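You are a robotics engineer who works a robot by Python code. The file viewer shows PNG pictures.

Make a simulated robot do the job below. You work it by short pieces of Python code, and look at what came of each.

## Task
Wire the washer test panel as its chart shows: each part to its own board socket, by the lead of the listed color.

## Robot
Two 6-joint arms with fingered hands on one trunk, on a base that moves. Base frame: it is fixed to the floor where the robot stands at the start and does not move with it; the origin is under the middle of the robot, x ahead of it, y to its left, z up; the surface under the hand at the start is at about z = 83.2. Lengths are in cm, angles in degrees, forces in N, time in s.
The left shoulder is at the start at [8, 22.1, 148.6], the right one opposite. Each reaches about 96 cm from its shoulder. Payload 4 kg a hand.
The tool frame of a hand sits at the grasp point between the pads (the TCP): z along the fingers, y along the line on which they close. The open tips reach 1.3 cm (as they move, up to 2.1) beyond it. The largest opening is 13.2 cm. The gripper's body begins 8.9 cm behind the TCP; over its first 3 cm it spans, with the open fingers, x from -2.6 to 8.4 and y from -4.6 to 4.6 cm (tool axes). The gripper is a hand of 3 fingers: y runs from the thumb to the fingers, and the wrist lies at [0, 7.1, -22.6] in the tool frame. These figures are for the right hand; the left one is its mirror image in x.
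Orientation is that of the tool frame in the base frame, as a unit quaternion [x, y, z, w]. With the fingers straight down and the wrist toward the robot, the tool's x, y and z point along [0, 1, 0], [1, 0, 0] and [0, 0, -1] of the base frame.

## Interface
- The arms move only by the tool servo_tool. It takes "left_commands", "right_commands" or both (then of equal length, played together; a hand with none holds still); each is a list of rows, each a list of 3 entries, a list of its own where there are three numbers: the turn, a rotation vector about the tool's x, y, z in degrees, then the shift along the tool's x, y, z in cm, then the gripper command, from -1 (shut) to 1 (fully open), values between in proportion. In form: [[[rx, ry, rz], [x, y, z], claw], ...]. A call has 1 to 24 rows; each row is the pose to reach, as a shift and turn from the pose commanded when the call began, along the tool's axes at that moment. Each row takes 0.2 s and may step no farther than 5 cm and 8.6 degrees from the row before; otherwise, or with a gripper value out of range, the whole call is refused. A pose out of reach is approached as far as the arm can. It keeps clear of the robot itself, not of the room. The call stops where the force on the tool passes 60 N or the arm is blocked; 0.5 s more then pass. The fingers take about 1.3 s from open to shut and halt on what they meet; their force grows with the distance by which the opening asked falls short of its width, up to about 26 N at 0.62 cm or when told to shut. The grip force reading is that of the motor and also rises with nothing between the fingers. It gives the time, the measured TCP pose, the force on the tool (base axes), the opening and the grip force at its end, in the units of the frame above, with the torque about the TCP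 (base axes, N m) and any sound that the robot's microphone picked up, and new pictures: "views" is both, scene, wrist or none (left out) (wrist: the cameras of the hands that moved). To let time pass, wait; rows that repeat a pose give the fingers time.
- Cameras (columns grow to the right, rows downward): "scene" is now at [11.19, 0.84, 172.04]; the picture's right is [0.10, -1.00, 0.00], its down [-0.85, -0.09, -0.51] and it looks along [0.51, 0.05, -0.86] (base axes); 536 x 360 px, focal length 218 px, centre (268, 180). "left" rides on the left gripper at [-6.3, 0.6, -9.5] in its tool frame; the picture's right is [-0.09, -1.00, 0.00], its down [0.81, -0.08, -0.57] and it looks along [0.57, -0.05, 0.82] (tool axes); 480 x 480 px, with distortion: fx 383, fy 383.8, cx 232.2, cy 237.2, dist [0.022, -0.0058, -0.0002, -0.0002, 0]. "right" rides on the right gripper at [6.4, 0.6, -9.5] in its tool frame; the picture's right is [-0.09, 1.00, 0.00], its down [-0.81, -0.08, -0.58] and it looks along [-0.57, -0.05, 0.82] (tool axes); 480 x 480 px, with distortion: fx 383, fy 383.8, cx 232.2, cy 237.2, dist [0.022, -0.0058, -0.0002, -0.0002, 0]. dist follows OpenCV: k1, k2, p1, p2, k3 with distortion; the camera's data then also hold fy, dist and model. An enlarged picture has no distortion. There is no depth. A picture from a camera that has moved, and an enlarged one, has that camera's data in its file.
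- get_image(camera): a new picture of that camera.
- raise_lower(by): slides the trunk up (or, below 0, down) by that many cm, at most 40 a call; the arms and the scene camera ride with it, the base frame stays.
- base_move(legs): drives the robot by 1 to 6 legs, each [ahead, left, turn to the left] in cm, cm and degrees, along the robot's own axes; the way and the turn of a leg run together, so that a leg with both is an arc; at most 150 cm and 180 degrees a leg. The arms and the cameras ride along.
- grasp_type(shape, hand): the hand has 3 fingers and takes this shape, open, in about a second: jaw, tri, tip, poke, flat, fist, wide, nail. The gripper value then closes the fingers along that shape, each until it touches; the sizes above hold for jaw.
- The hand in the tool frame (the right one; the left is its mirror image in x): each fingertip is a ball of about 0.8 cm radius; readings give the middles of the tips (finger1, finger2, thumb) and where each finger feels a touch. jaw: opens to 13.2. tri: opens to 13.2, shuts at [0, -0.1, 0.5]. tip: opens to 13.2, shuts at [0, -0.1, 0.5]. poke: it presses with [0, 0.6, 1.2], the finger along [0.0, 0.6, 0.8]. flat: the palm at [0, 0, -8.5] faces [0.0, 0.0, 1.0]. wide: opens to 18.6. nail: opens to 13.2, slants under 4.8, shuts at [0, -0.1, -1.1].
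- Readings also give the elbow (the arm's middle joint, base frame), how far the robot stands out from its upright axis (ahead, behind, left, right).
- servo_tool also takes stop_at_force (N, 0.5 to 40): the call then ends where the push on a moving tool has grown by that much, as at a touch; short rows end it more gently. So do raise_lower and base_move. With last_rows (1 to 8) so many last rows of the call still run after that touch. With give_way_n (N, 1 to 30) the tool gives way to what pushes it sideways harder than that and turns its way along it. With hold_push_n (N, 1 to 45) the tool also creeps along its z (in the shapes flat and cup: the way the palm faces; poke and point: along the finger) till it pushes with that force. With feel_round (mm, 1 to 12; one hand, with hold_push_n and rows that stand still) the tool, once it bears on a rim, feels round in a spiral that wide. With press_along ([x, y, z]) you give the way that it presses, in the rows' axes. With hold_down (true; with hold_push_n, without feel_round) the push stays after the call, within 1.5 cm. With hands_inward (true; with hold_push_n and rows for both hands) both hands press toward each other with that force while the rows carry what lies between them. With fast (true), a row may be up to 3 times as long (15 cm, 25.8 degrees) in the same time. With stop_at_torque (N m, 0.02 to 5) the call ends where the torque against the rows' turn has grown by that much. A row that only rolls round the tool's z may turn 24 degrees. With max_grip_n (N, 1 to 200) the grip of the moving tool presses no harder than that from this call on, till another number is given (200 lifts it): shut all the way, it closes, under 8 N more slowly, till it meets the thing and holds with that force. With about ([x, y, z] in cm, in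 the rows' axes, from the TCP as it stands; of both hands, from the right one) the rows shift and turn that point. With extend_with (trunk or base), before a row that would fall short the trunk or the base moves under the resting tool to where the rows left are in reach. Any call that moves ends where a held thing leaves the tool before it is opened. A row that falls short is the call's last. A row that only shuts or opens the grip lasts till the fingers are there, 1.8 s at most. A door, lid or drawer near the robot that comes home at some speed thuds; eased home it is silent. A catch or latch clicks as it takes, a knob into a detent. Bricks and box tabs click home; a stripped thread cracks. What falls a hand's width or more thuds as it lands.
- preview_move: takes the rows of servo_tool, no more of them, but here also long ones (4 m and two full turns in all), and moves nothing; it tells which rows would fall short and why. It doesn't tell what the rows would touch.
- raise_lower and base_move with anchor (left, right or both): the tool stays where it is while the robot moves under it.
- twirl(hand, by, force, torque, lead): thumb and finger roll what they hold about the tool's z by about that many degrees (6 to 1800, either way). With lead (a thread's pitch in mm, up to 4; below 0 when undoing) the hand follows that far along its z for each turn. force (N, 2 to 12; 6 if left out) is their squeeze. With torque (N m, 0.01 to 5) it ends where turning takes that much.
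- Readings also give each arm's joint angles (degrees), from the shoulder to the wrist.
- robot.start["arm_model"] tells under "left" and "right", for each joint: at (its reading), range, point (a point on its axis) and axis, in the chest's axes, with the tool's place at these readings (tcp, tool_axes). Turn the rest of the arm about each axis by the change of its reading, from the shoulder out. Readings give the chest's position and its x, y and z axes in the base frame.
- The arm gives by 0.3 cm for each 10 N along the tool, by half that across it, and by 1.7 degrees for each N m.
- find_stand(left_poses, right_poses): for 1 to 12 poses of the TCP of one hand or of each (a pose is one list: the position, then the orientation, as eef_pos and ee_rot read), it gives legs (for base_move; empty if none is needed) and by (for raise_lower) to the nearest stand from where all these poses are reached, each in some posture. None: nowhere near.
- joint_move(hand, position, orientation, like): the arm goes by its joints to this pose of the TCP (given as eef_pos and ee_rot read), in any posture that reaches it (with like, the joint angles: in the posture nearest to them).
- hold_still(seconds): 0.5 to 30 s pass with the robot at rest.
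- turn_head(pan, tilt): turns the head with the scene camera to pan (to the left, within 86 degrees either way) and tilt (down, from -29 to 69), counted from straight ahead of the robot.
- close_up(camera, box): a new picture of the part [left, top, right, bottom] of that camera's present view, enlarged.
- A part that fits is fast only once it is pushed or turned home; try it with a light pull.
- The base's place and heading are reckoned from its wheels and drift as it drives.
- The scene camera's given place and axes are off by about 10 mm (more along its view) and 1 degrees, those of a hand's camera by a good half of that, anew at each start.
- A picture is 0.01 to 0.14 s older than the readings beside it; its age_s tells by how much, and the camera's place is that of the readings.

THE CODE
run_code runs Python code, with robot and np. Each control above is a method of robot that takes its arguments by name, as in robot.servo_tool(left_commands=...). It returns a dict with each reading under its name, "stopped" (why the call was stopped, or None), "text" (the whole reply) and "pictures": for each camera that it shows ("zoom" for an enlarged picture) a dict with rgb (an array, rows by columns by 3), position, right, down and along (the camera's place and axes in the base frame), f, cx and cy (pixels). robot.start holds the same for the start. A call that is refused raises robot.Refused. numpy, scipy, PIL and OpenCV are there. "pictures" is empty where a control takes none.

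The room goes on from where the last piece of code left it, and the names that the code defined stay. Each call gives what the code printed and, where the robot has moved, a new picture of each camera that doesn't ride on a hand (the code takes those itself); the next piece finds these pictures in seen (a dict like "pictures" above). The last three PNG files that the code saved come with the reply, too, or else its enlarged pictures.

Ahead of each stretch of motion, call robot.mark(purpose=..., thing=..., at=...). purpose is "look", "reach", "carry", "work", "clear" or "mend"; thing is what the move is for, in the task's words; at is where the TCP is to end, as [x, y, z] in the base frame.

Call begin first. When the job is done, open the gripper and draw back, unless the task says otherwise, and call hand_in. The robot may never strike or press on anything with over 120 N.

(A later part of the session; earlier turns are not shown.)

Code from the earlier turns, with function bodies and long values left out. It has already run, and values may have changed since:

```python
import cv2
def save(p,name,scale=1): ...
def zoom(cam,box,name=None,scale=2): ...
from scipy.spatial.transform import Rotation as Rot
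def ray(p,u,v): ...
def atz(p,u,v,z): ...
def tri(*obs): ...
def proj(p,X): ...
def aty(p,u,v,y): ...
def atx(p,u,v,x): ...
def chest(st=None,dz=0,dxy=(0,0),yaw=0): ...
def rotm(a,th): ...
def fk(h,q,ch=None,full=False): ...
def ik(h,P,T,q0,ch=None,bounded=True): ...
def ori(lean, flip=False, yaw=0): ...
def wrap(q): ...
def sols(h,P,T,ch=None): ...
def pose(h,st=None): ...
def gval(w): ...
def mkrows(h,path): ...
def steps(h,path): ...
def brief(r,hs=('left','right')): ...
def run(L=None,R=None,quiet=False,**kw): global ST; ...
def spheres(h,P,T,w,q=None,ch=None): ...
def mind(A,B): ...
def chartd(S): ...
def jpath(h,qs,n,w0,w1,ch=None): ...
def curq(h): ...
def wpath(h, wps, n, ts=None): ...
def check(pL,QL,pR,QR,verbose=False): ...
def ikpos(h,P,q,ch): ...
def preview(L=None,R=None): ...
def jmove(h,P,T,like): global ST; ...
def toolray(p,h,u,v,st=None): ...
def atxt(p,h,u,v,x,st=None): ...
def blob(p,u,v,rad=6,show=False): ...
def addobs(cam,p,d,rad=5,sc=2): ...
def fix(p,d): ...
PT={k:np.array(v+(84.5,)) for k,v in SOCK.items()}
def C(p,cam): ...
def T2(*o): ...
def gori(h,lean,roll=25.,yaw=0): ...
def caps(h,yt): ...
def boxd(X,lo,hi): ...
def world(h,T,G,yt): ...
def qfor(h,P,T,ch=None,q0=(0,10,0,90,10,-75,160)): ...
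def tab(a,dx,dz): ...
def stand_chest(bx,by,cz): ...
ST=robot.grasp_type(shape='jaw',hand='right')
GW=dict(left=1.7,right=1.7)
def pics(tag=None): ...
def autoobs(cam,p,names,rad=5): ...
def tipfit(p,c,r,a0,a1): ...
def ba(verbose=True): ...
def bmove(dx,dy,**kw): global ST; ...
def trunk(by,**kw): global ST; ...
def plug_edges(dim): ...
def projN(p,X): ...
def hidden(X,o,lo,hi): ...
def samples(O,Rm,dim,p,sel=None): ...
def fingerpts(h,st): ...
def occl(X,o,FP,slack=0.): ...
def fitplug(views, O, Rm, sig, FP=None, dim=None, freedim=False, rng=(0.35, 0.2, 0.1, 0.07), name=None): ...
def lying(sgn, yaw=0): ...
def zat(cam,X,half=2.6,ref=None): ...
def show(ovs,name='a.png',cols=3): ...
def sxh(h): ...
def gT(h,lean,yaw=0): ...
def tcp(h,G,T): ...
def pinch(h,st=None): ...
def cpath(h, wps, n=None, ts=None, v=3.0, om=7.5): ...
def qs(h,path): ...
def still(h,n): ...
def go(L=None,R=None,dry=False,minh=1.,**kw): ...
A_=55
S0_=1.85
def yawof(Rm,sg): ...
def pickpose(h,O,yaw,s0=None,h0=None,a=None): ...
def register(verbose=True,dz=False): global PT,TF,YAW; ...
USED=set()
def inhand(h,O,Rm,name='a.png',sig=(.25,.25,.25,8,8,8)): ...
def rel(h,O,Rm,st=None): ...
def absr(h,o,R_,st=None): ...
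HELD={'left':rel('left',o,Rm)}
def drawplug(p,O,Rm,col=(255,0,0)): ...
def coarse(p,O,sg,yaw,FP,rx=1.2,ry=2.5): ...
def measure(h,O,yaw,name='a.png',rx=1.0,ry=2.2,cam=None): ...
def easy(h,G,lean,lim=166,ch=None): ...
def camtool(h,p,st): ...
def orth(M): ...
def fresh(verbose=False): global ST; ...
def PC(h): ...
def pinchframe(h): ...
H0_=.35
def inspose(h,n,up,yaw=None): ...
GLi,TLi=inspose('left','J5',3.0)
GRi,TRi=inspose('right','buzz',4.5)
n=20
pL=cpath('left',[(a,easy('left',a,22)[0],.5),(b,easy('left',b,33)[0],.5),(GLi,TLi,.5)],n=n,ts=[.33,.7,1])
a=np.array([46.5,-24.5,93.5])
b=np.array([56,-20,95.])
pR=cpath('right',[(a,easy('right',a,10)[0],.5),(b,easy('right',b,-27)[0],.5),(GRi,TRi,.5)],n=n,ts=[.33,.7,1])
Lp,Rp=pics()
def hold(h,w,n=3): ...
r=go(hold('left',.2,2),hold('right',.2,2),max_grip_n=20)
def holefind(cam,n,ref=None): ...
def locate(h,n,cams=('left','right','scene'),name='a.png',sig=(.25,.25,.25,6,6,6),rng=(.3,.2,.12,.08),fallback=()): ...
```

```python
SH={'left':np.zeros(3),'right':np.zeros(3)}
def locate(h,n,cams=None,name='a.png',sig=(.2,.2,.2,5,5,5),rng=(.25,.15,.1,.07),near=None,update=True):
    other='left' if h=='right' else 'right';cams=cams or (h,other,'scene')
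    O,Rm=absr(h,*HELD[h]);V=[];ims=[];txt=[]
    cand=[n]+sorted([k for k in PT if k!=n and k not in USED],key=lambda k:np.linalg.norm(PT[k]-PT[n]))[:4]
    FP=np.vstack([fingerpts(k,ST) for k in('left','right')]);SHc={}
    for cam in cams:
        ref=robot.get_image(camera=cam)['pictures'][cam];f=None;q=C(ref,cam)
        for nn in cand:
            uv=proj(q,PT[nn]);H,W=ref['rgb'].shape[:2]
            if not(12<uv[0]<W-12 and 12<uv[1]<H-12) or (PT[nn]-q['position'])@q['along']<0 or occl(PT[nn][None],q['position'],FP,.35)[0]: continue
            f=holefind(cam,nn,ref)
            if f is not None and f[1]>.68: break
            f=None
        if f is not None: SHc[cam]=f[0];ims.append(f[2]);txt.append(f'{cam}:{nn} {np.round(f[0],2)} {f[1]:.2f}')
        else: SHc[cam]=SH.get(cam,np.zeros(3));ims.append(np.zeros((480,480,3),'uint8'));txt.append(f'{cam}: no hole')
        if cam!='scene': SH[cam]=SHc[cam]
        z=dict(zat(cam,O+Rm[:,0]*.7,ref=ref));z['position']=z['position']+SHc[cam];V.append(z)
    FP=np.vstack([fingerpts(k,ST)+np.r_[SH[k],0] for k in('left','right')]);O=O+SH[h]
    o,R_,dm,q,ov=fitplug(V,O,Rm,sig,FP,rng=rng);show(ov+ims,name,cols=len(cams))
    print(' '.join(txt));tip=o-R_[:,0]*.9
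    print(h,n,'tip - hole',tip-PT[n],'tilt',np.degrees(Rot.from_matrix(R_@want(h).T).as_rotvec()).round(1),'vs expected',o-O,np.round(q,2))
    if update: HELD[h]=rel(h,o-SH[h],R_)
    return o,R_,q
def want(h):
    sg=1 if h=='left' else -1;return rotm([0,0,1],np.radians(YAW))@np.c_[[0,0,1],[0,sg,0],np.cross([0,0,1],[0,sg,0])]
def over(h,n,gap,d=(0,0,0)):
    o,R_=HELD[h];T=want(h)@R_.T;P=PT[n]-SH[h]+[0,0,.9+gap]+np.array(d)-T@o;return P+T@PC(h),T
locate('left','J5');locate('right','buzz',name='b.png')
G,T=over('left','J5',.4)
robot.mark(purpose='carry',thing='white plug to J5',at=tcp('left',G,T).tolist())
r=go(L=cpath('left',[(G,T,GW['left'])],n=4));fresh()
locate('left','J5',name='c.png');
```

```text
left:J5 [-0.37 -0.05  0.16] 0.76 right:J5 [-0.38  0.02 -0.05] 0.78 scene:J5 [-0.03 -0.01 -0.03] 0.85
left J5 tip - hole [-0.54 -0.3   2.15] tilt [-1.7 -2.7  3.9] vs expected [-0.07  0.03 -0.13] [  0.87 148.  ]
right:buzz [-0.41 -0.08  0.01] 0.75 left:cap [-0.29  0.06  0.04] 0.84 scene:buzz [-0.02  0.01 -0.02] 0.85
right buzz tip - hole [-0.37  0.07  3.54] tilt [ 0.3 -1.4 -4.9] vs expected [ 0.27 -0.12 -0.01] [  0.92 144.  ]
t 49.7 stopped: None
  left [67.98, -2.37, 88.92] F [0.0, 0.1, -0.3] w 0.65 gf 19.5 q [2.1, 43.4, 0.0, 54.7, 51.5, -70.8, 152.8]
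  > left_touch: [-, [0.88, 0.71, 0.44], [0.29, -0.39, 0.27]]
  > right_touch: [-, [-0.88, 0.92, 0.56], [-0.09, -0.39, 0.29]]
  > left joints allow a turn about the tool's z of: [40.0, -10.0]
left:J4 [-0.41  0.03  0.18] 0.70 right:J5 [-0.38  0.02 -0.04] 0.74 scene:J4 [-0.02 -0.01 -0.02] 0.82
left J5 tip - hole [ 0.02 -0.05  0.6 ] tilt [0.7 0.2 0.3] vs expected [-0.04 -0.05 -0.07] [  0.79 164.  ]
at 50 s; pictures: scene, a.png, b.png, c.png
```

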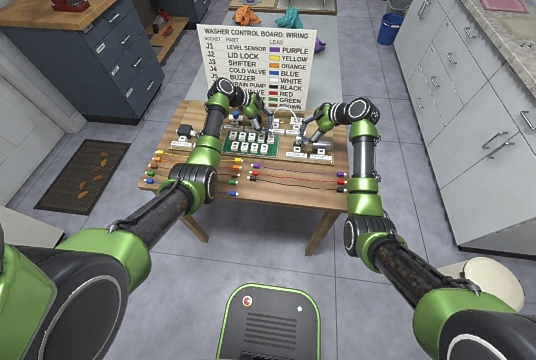

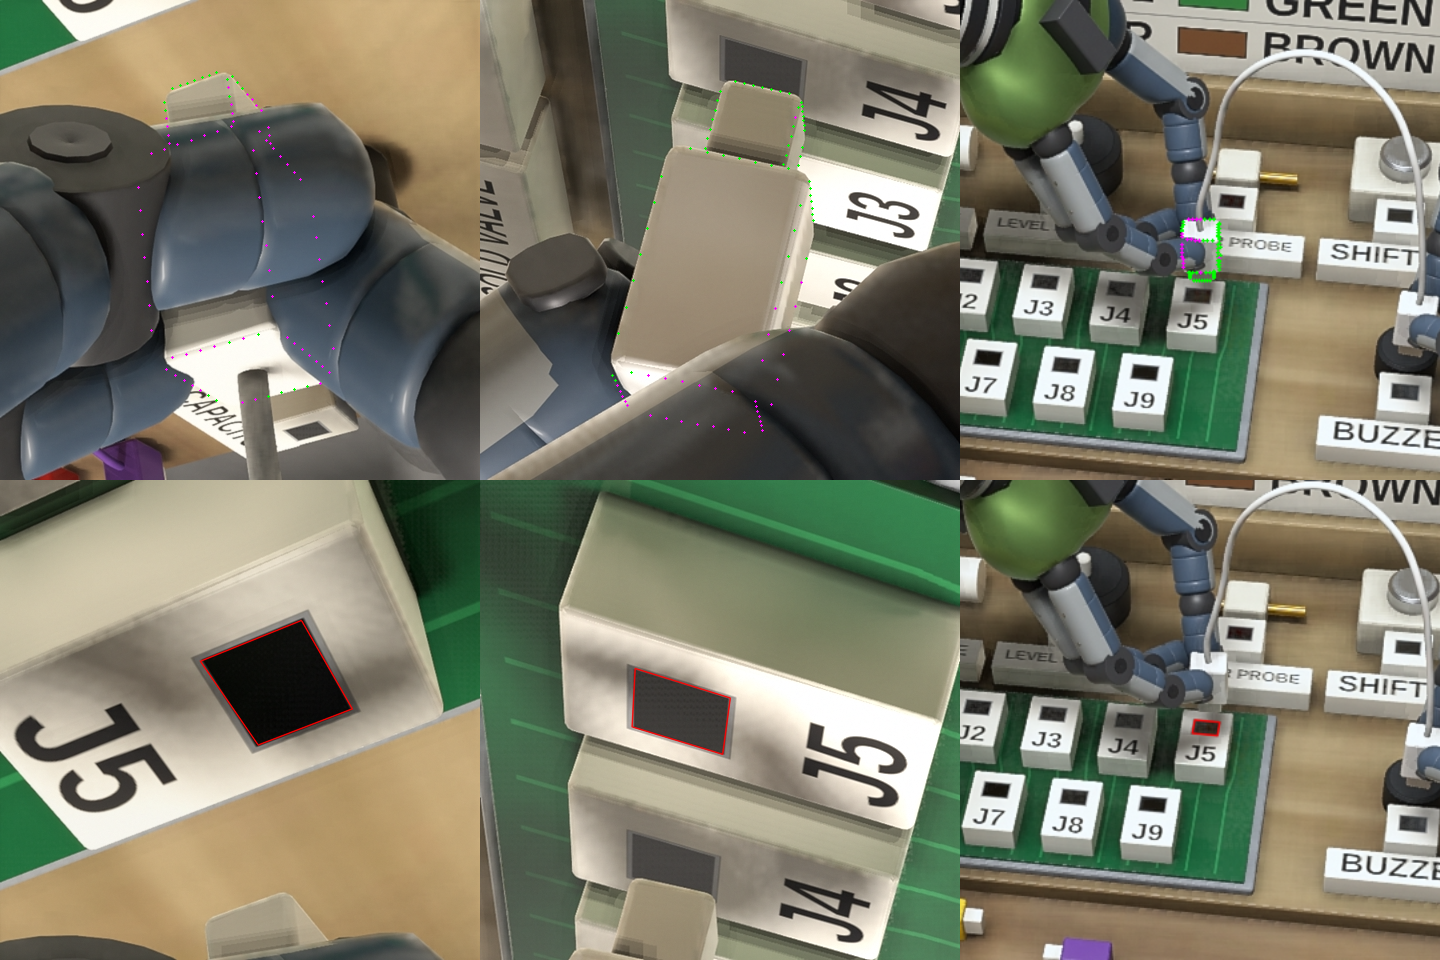

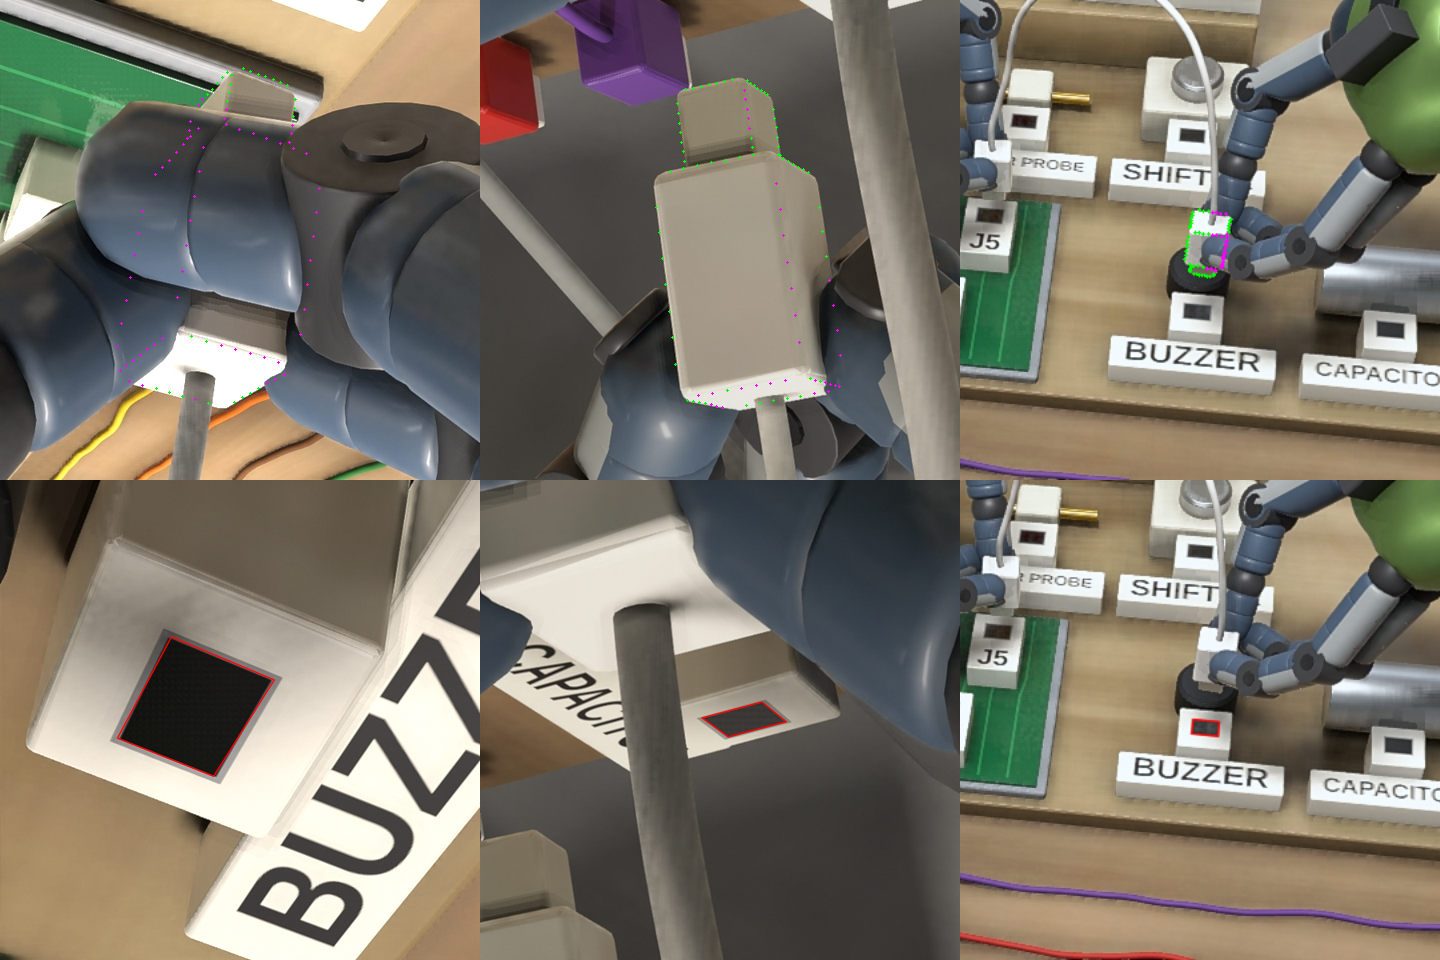

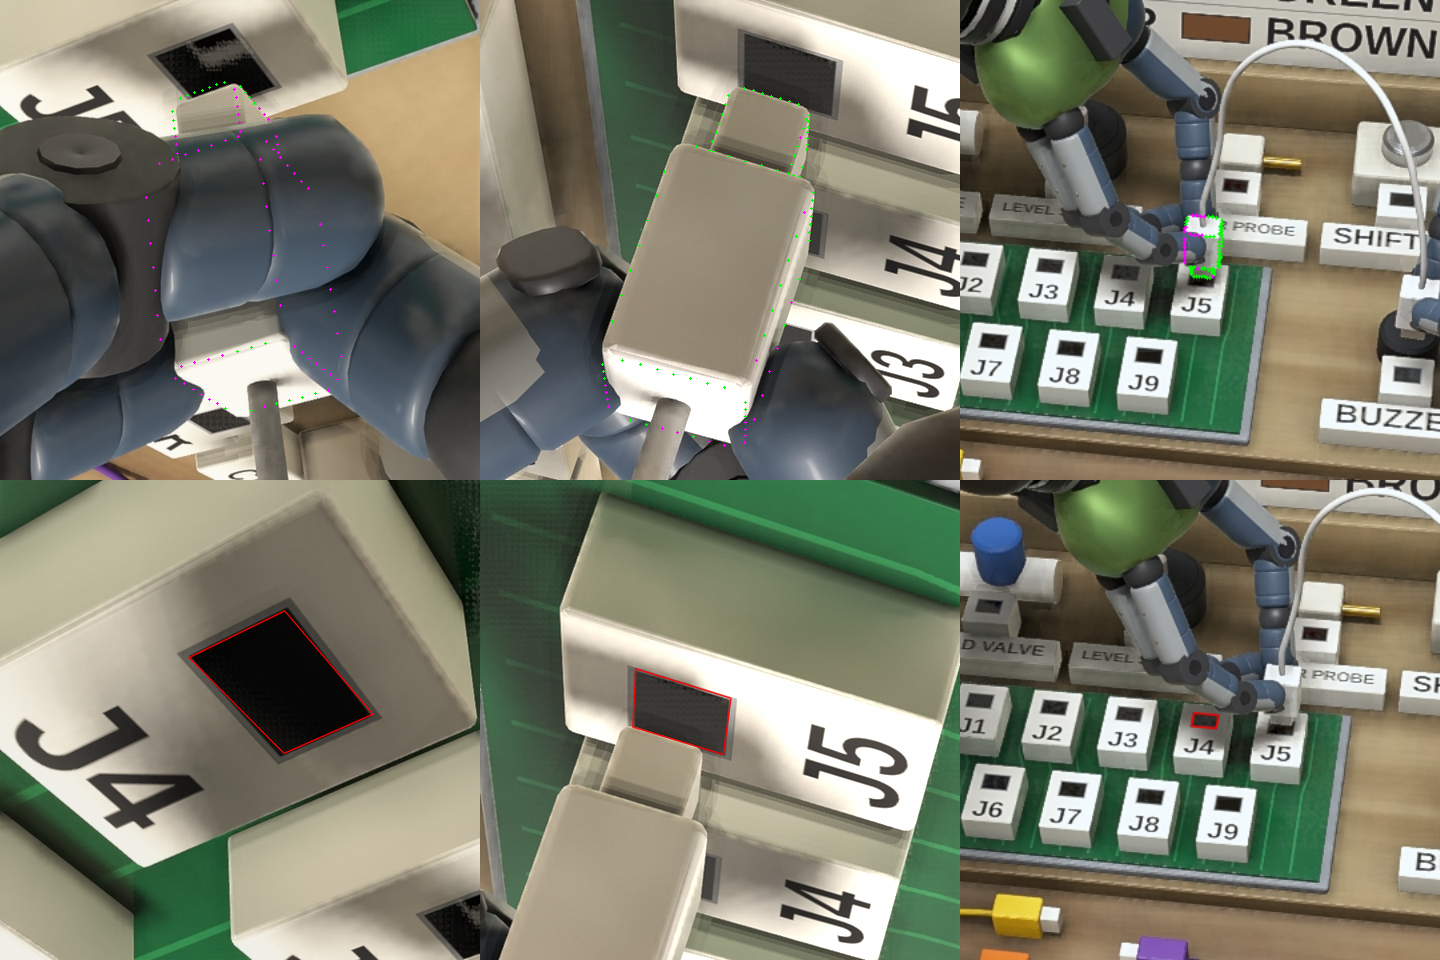

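```python
def down(h,n,gaps,F,**kw):
    path=[]
    for g in gaps:
        G,T=over(h,n,g);path.append((tcp(h,G,T),T,gval(GW[h])))
    r=go(**{h[0].upper():path},stop_at_force=F,**kw);fresh();print(r[h+'_ft_torque'],r[h+'_fingertips']);return r
robot.mark(purpose='work',thing='white plug into J5',at=tcp('left',*over('left','J5',-.9)).tolist())
r=down('left','J5',[.25,0,-.25,-.5,-.75,-1.0],8)
locate('left','J5',update=False);
```

```text
t 51.7 stopped: stopped in row 6 (left hand): the force on the tool changed by as much as was asked; the commanded pose now lies on the row's line, as far along as the tool got
  left [68.05, -2.33, 88.0] F [-1.9, 1.2, 1.1] w 0.63 gf 20.2 q [2.3, 44.0, 0.0, 51.4, 53.0, -69.7, 150.3]
  > left_touch: [-, [0.92, 0.79, 0.38], [0.15, -0.44, 0.31]]
  > right_touch: [-, [-0.92, 0.85, 0.5], [-0.16, -0.41, 0.26]]
  > left joints allow a turn about the tool's z of: [30.0, -10.0]
  > stopped in row 6 (left hand): the force on the tool changed by as much as was asked; the commanded pose now lies on the row's line, as far along as the tool got
[-0.04, 0.05, 0.0] [[-1.18, -0.07, 0.04], [1.18, 1.24, 0.47], [-0.02, -0.92, 0.31]]
left:water [-0.44 -0.19  0.18] 0.80 right: no hole scene:J4 [ 0.01 -0.05 -0.  ] 0.75
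left J5 tip - hole [ 0.03 -0.11 -0.73] tilt [-1.6  1.4  1.4] vs expected [-0.03  0.19 -0.08] [  0.74 118.  ]
at 52 s; pictures: scene, a.png
```

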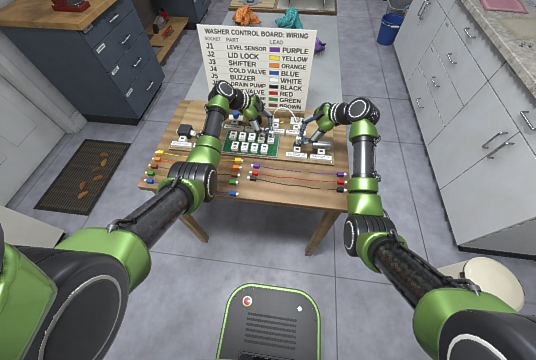

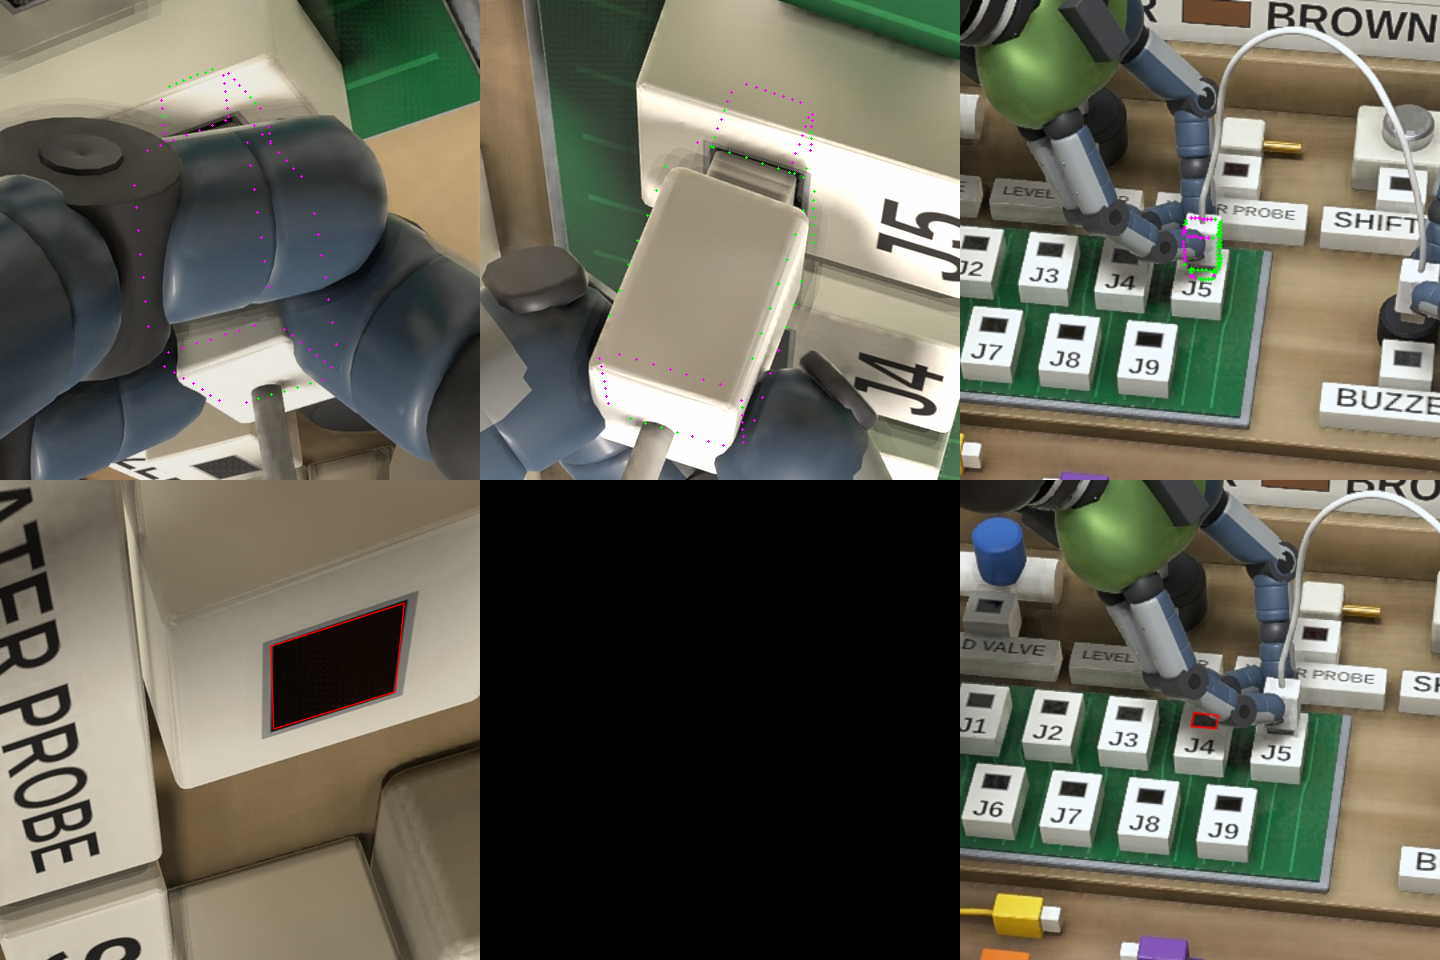

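```python
def push(h,ds,F,**kw):
    P,T=pose(h);r=go(**{h[0].upper():[(P-[0,0,d],T,gval(GW[h])) for d in ds]},stop_at_force=F,**kw);fresh();print('moved',pose(h)[0]-P,r[h+'_ft_torque'],r[h+'_fingertips']);return r
r=push('left',[.2,.4,.6,.8,1.0,1.15],18,max_grip_n=26)
def peek(n,name='a.png',cams=('left','right','scene')):
    show([np.asarray(zat(c,PT[n]+[0,0,1])['rgb']).astype('uint8') for c in cams],name)
peek('J5')
```

```text
t 53.2 stopped: None
  left [67.99, -2.33, 87.36] F [-0.2, 1.1, 10.4] w 0.63 gf 25.8 q [2.3, 43.8, 0.0, 50.8, 53.5, -69.0, 149.4]
  > left_touch: [-, [0.89, 0.77, 0.38], [0.26, -0.42, 0.23]]
  > right_touch: [-, [-0.91, 0.88, 0.45], [-0.2, -0.42, 0.32]]
  > left joints allow a turn about the tool's z of: [30.0, -10.0]
  > heard: snap
moved [-0.08  0.09 -0.41] [-0.09, 0.02, -0.02] [[-1.19, -0.22, -0.07], [1.24, 1.18, 0.43], [0.05, -0.91, 0.13]]
at 53 s; pictures: scene, a.png
```

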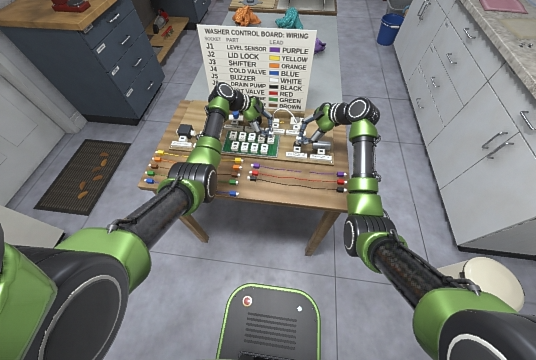

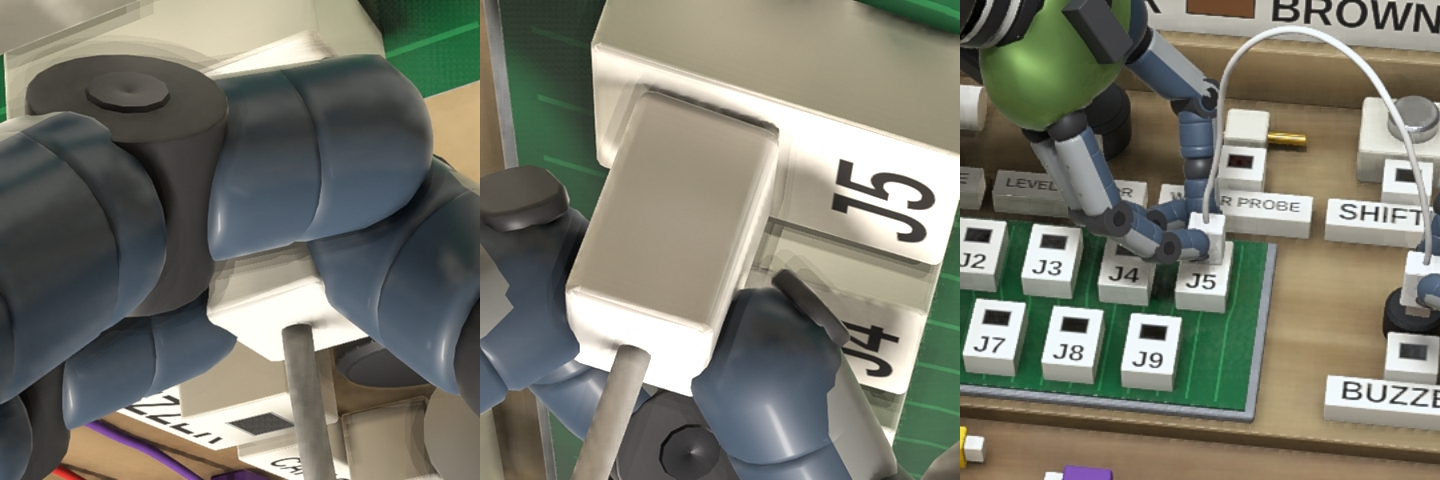

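```python
USED.add('J5')
locate('right','buzz',name='b.png')
G,T=over('right','buzz',.5)
robot.mark(purpose='carry',thing='white plug to the buzzer socket',at=tcp('right',G,T).tolist())
P,TL=pose('left');n=5
r=go([(P+[0,0,.85*(i+1)/n],TL,gval(GW['left'])) for i in range(n)],cpath('right',[(G,T,GW['right'])],n=n));fresh();print(pose('left')[0]-P)
locate('right','buzz',name='c.png');peek('J5')
```

```text
right:buzz [-0.41 -0.08  0.  ] 0.74 left:buzz [-0.34  0.1   0.15] 0.81 scene:buzz [-0.01  0.01 -0.01] 0.84
right buzz tip - hole [-0.47  0.1   3.6 ] tilt [ 0.2 -0.9 -4.8] vs expected [-0.06  0.02  0.02] [  0.86 139.  ]
t 54.9 stopped: None
  left [67.85, -2.45, 87.46] F [1.4, 1.7, -3.5] w 0.6 gf 26.3 q [2.2, 43.4, 0.0, 52.1, 52.8, -69.5, 150.2]
  right [62.95, -15.25, 88.87] F [0.1, -0.3, -0.4] w 0.58 gf 19.8 q [-2.0, 32.7, 0.0, 72.4, 50.2, -71.1, 160.1]
  > left_touch: [-, [0.84, 0.82, 0.49], [0.26, -0.34, 0.33]]
  > right_touch: [-, [-0.88, 0.84, 0.52], [-0.16, -0.37, 0.26]]
  > left joints allow a turn about the tool's z of: [30.0, -10.0]
  > right joints allow a turn about the tool's z of: [10.0, -80.0]
[-0.11 -0.03  0.11]
right: no hole left:shifter [-0.38 -0.1   0.17] 0.89 scene:buzz [-0.01  0.01 -0.01] 0.70
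right buzz tip - hole [0.06 0.14 0.59] tilt [ 0.4  0.8 -2.3] vs expected [-0.09  0.05  0.16] [  0.81 164.  ]
at 55 s; pictures: scene, b.png, c.png, a.png
```

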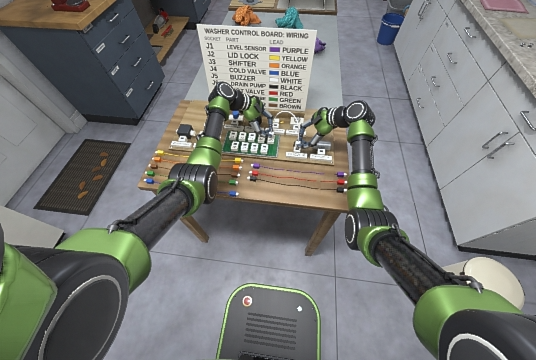

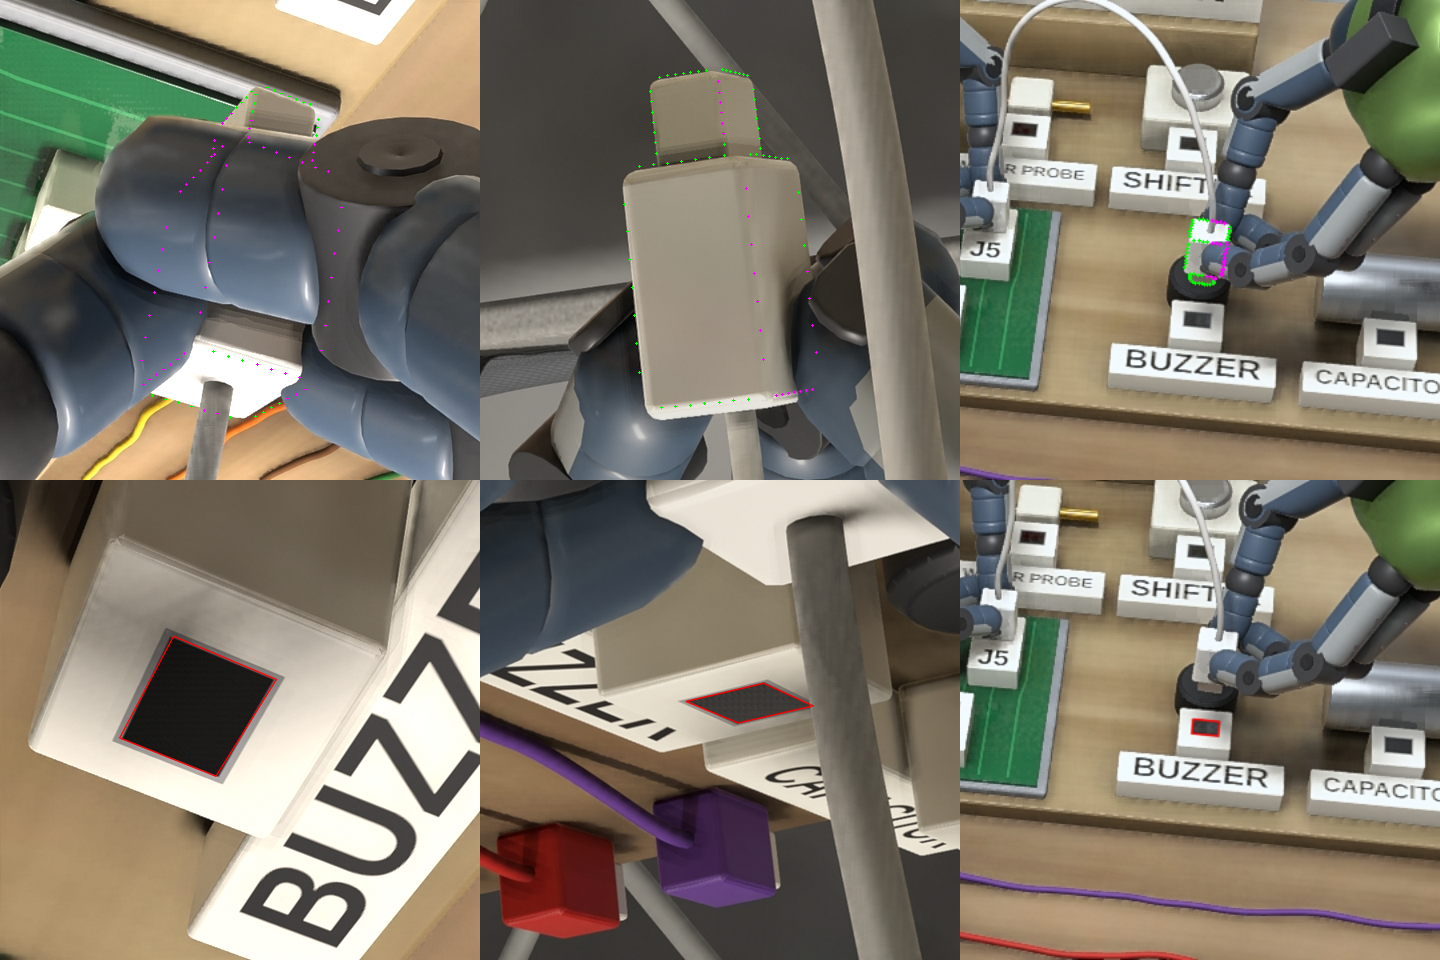

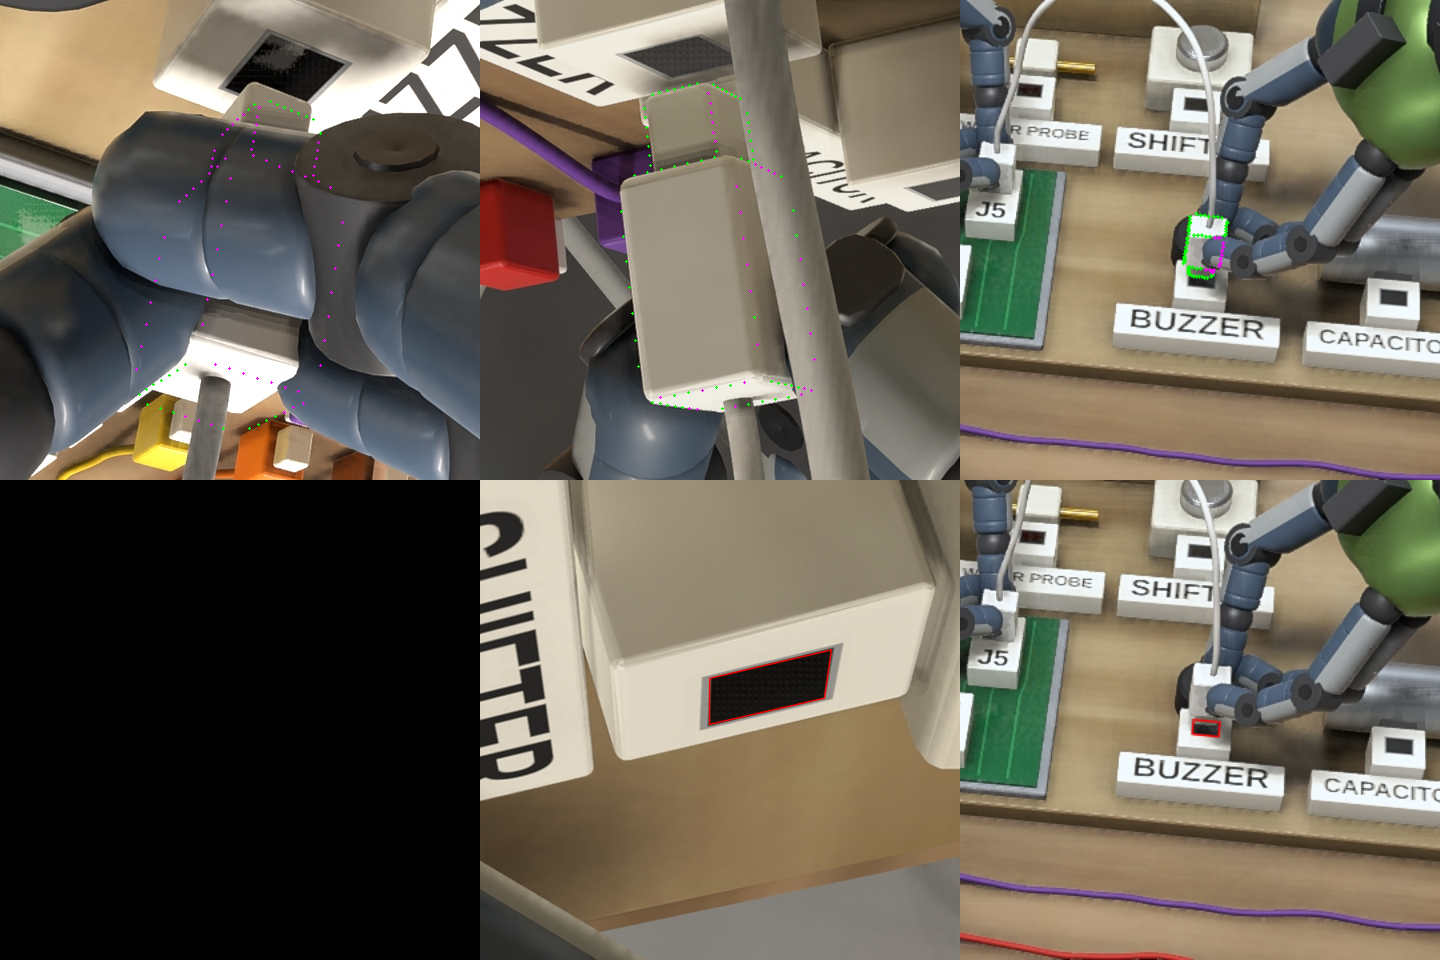

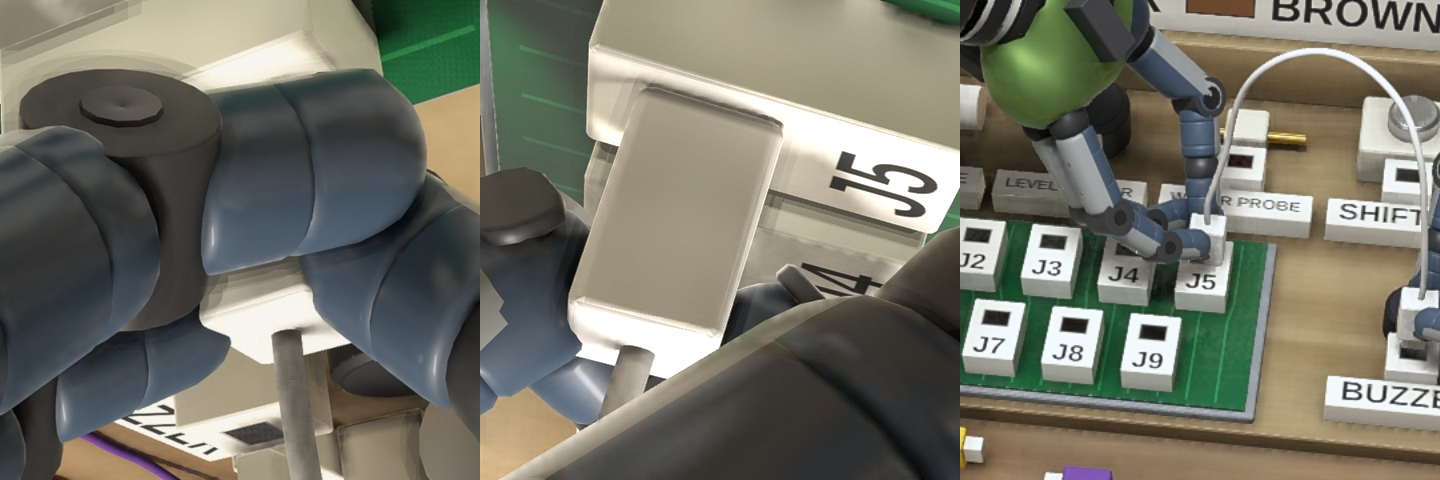

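```python
def plugcorners(O,Rm,grow=0):
    c=[[s,a*(.9+grow),b*(.7+grow)] for s in(-grow,2.4+grow) for a in(-1,1) for b in(-1,1)];d=[[s,a*(.6+grow),b*(.4+grow)] for s in(-.9-grow,0) for a in(-1,1) for b in(-1,1)]
    return [np.array(c)@Rm.T+O,np.array(d)@Rm.T+O]
def holefind(cam,n,ref=None,shift0=np.zeros(3),FP=None):
    X=PT[n]-shift0;z=zat(cam,X,half=2.2,ref=ref);uv=proj(z,X);dist=np.linalg.norm(X-z['position']);ppc=z['f']/dist;H,W=z['rgb'].shape[:2]
    if not(0<uv[0]<W and 0<uv[1]<H) or (X-z['position'])@z['along']<0: return None
    Rz=rotm([0,0,1],np.radians(YAW));quad=lambda e:projN(z,np.array([X+Rz@[a*(.48+e),b*(.665+e),0] for a,b in((1,1),(1,-1),(-1,-1),(-1,1))]))
    cu=quad(0);g=np.log(np.asarray(z['rgb']).astype(np.float32).mean(2)+12);valid=np.ones((H,W),np.float32)
    for h in HELD:
        O,Rm=absr(h,*HELD[h])
        if (O-z['position'])@z['along']>3 and np.linalg.norm(O-z['position'])<dist+1.5:
            for cs in plugcorners(O if h==cam else O+SH[h]-shift0,Rm,.06 if h==cam else .15): cv2.fillConvexPoly(valid,cv2.convexHull(np.clip(projN(z,cs),-3000,3000).astype(np.int32)),0)
    if FP is not None:
        for c in FP:
            d=(c[:3]-z['position'])@z['along']
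            if 3<d and np.linalg.norm(c[:3]-z['position'])<dist+.5: u=projN(z,c[None,:3])[0];cv2.circle(valid,(int(np.clip(u[0],-5000,5000)),int(np.clip(u[1],-5000,5000))),int(c[3]*z['f']/d*.95),0,-1)
    m=np.zeros((H,W),np.float32);cv2.fillConvexPoly(m,(cu*16).astype(np.int32),1,cv2.LINE_8,4);big=np.zeros((H,W),np.float32);cv2.fillConvexPoly(big,(quad(.4)*16).astype(np.int32),1,cv2.LINE_8,4)
    if m.sum()<.8*cv2.contourArea(cu.astype(np.float32)) or (m*valid).sum()<.5*m.sum(): return None
    ys,xs=np.nonzero(big);sl=np.s_[ys.min():ys.max()+1,xs.min():xs.max()+1];R_=int(.6*ppc)
    pad=lambda a:cv2.copyMakeBorder(a,R_,R_,R_,R_,cv2.BORDER_CONSTANT,value=0)[ys.min():ys.max()+1+2*R_,xs.min():xs.max()+1+2*R_]
    g=g-g.mean();cor=lambda a,t:cv2.matchTemplate(pad(a),t[sl].copy(),cv2.TM_CCORR).astype(float)
    N=cor(valid,big)+1e-3;Sg=cor(g*valid,big);Sgg=cor(g*g*valid,big);Nm=cor(valid,m);Sm=cor(g*valid,m)
    cc=-(Sm-Sg*Nm/N)/np.sqrt(np.maximum(Sgg-Sg**2/N,1e-3)*np.maximum(Nm-Nm**2/N,1e-3));cc[Nm<.45*m.sum()]=-1
    i,j=np.unravel_index(cc.argmax(),cc.shape)
    if not(0<i<cc.shape[0]-1 and 0<j<cc.shape[1]-1) or cc[i-1:i+2,j-1:j+2].min()<0: return None
    sub=lambda a,b,c:.5*(a-c)/(a-2*b+c-1e-9)
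    d=np.array([j+sub(*cc[i,j-1:j+2])-R_,i+sub(*cc[i-1:i+2,j])-R_]);o,dr=ray(z,*(uv+d));v=X-o;shift=shift0+v-dr*(v@dr)
    im=np.asarray(z['rgb']).astype('uint8').copy();cv2.polylines(im,[((cu+d)*16).astype(np.int32)],True,(255,0,0),1,cv2.LINE_AA,4)
    return shift,float(cc.max()),im
def locate(h,n,cams=None,name='a.png',sig=(.2,.2,.2,5,5,5),rng=(.25,.15,.1,.07),update=True):
    other='left' if h=='right' else 'right';cams=cams or (h,other,'scene')
    O,Rm=absr(h,*HELD[h]);V=[];ims=[];txt=[]
    cand=[n]+sorted([k for k in PT if k!=n and k not in USED],key=lambda k:np.linalg.norm(PT[k]-PT[n]))[:5]
    FP=np.vstack([fingerpts(k,ST) for k in('left','right')]);SHc={}
    for cam in cams:
        ref=robot.get_image(camera=cam)['pictures'][cam];f=None;q=C(ref,cam);s0=SH.get(cam,np.zeros(3))
        for nn in cand:
            uv=proj(q,PT[nn]-s0);H,W=ref['rgb'].shape[:2]
            if not(12<uv[0]<W-12 and 12<uv[1]<H-12) or (PT[nn]-q['position'])@q['along']<0: continue
            f=holefind(cam,nn,ref,s0,FP)
            if f is not None and f[1]>.7: break
            f=None
        if f is not None: SHc[cam]=f[0];ims.append(f[2]);txt.append(f'{cam}:{nn} {np.round(f[0],2)} {f[1]:.2f}')
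        else: SHc[cam]=s0;ims.append(np.zeros((480,480,3),'uint8'));txt.append(f'{cam}: no hole')
        if cam!='scene': SH[cam]=SHc[cam]
        z=dict(zat(cam,O+Rm[:,0]*.7+(0 if cam==h else SH[h]-SHc[cam]),ref=ref));z['position']=z['position']+SHc[cam];V.append(z)
    FP=np.vstack([fingerpts(k,ST)+np.r_[SH[k],0] for k in('left','right')]);O=O+SH[h]
    o,R_,dm,q,ov=fitplug(V,O,Rm,sig,FP,rng=rng);show(ov+ims,name,cols=len(cams))
    print(' '.join(txt));tip=o-R_[:,0]*.9
    print(h,n,'tip - hole',tip-PT[n],'tilt',np.degrees(Rot.from_matrix(R_@want(h).T).as_rotvec()).round(1),'vs expected',o-O,np.round(q,2))
    if update: HELD[h]=rel(h,o-SH[h],R_)
    return o,R_,q
HELD['right']=rel('right',*[a+b for a,b in zip(absr('right',*HELD['right']),(np.array([.09,-.05,-.16]),0))])
locate('right','buzz');
```

```text
right:buzz [-0.48 -0.07  0.07] 0.85 left:buzz [-0.34 -0.1   0.11] 0.73 scene:cap [-0.01 -0.   -0.01] 0.90
right buzz tip - hole [0.11 0.11 0.51] tilt [0.7 1.2 1. ] vs expected [0.04 0.   0.02] [  0.83 155.  ]
at 55 s; pictures: a.png
```

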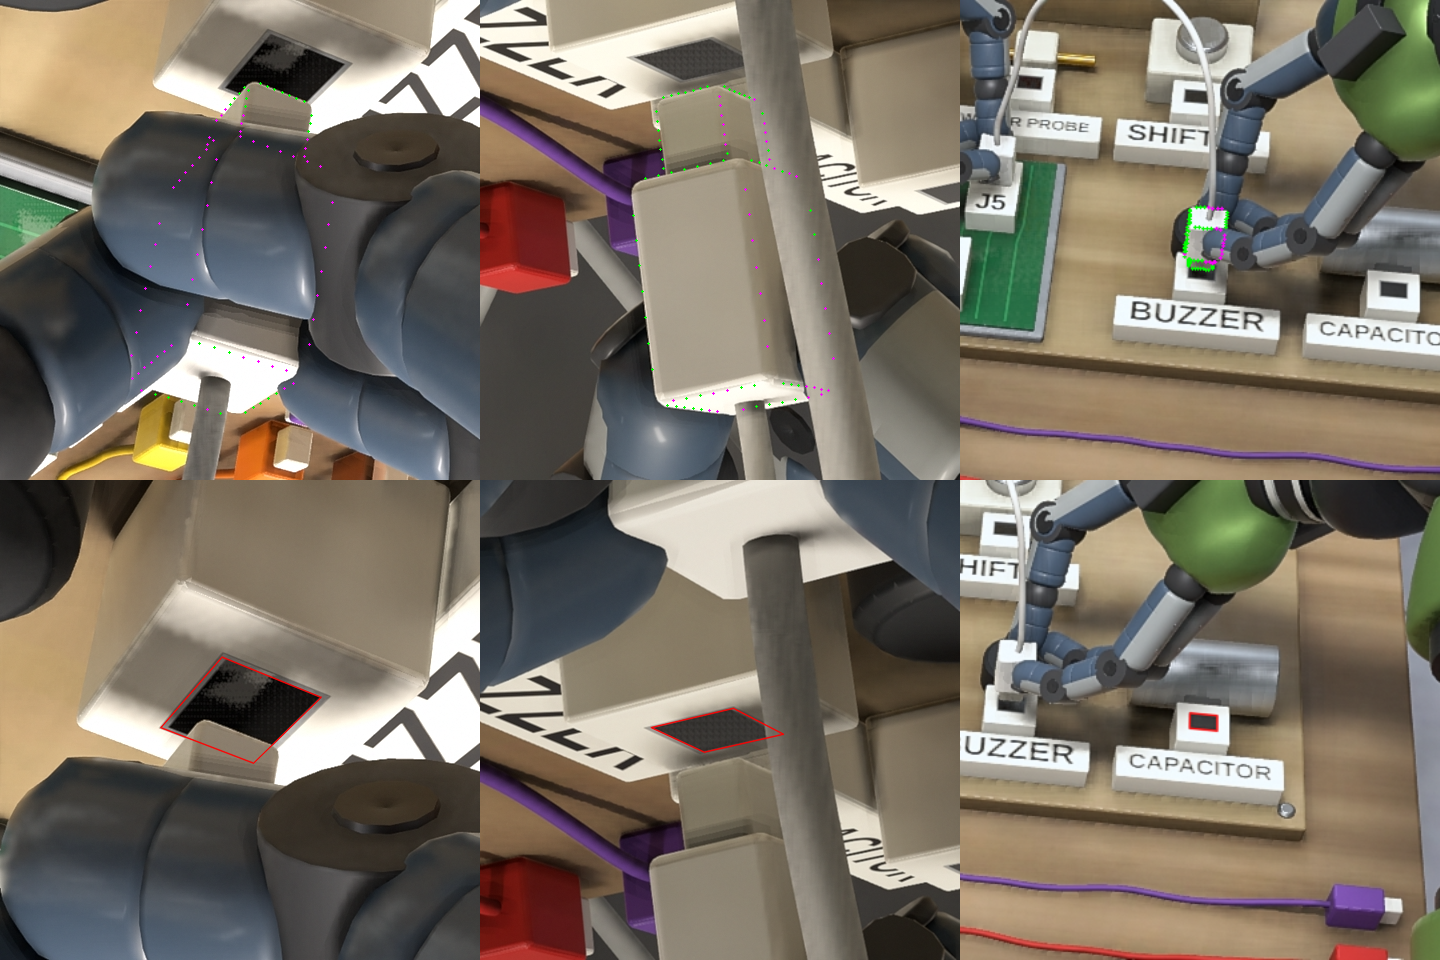

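```python
robot.mark(purpose='work',thing='white plug into the buzzer socket',at=tcp('right',*over('right','buzz',-.9)).tolist())
r=down('right','buzz',[.3,.05,-.25,-.55,-.85,-1.15,-1.45,-1.6],18,max_grip_n=26)
peek('buzz')
```

```text
n=8 hands 10.1 chart 8.7 span 13.8-13.8 | right step [0.3 1.7] J4 70..72 J6>-69 J7<160 
t 56.9 stopped: None
  right [62.75, -15.29, 87.39] F [1.5, 0.4, 9.7] w 0.57 gf 26.4 q [-2.1, 31.0, 0.0, 72.8, 49.7, -68.8, 158.8]
  > left_touch: [-, [0.9, 0.8, 0.44], [0.21, -0.42, 0.31]]
  > right_touch: [-, [-0.92, 0.93, 0.47], [-0.22, -0.39, 0.32]]
  > right joints allow a turn about the tool's z of: [10.0, -80.0]
  > heard: snap
[0.07, 0.03, 0.0] [[1.19, -0.25, -0.06], [-1.17, 1.34, 0.51], [0.06, -0.88, 0.31]]
at 57 s; pictures: scene, a.png
```

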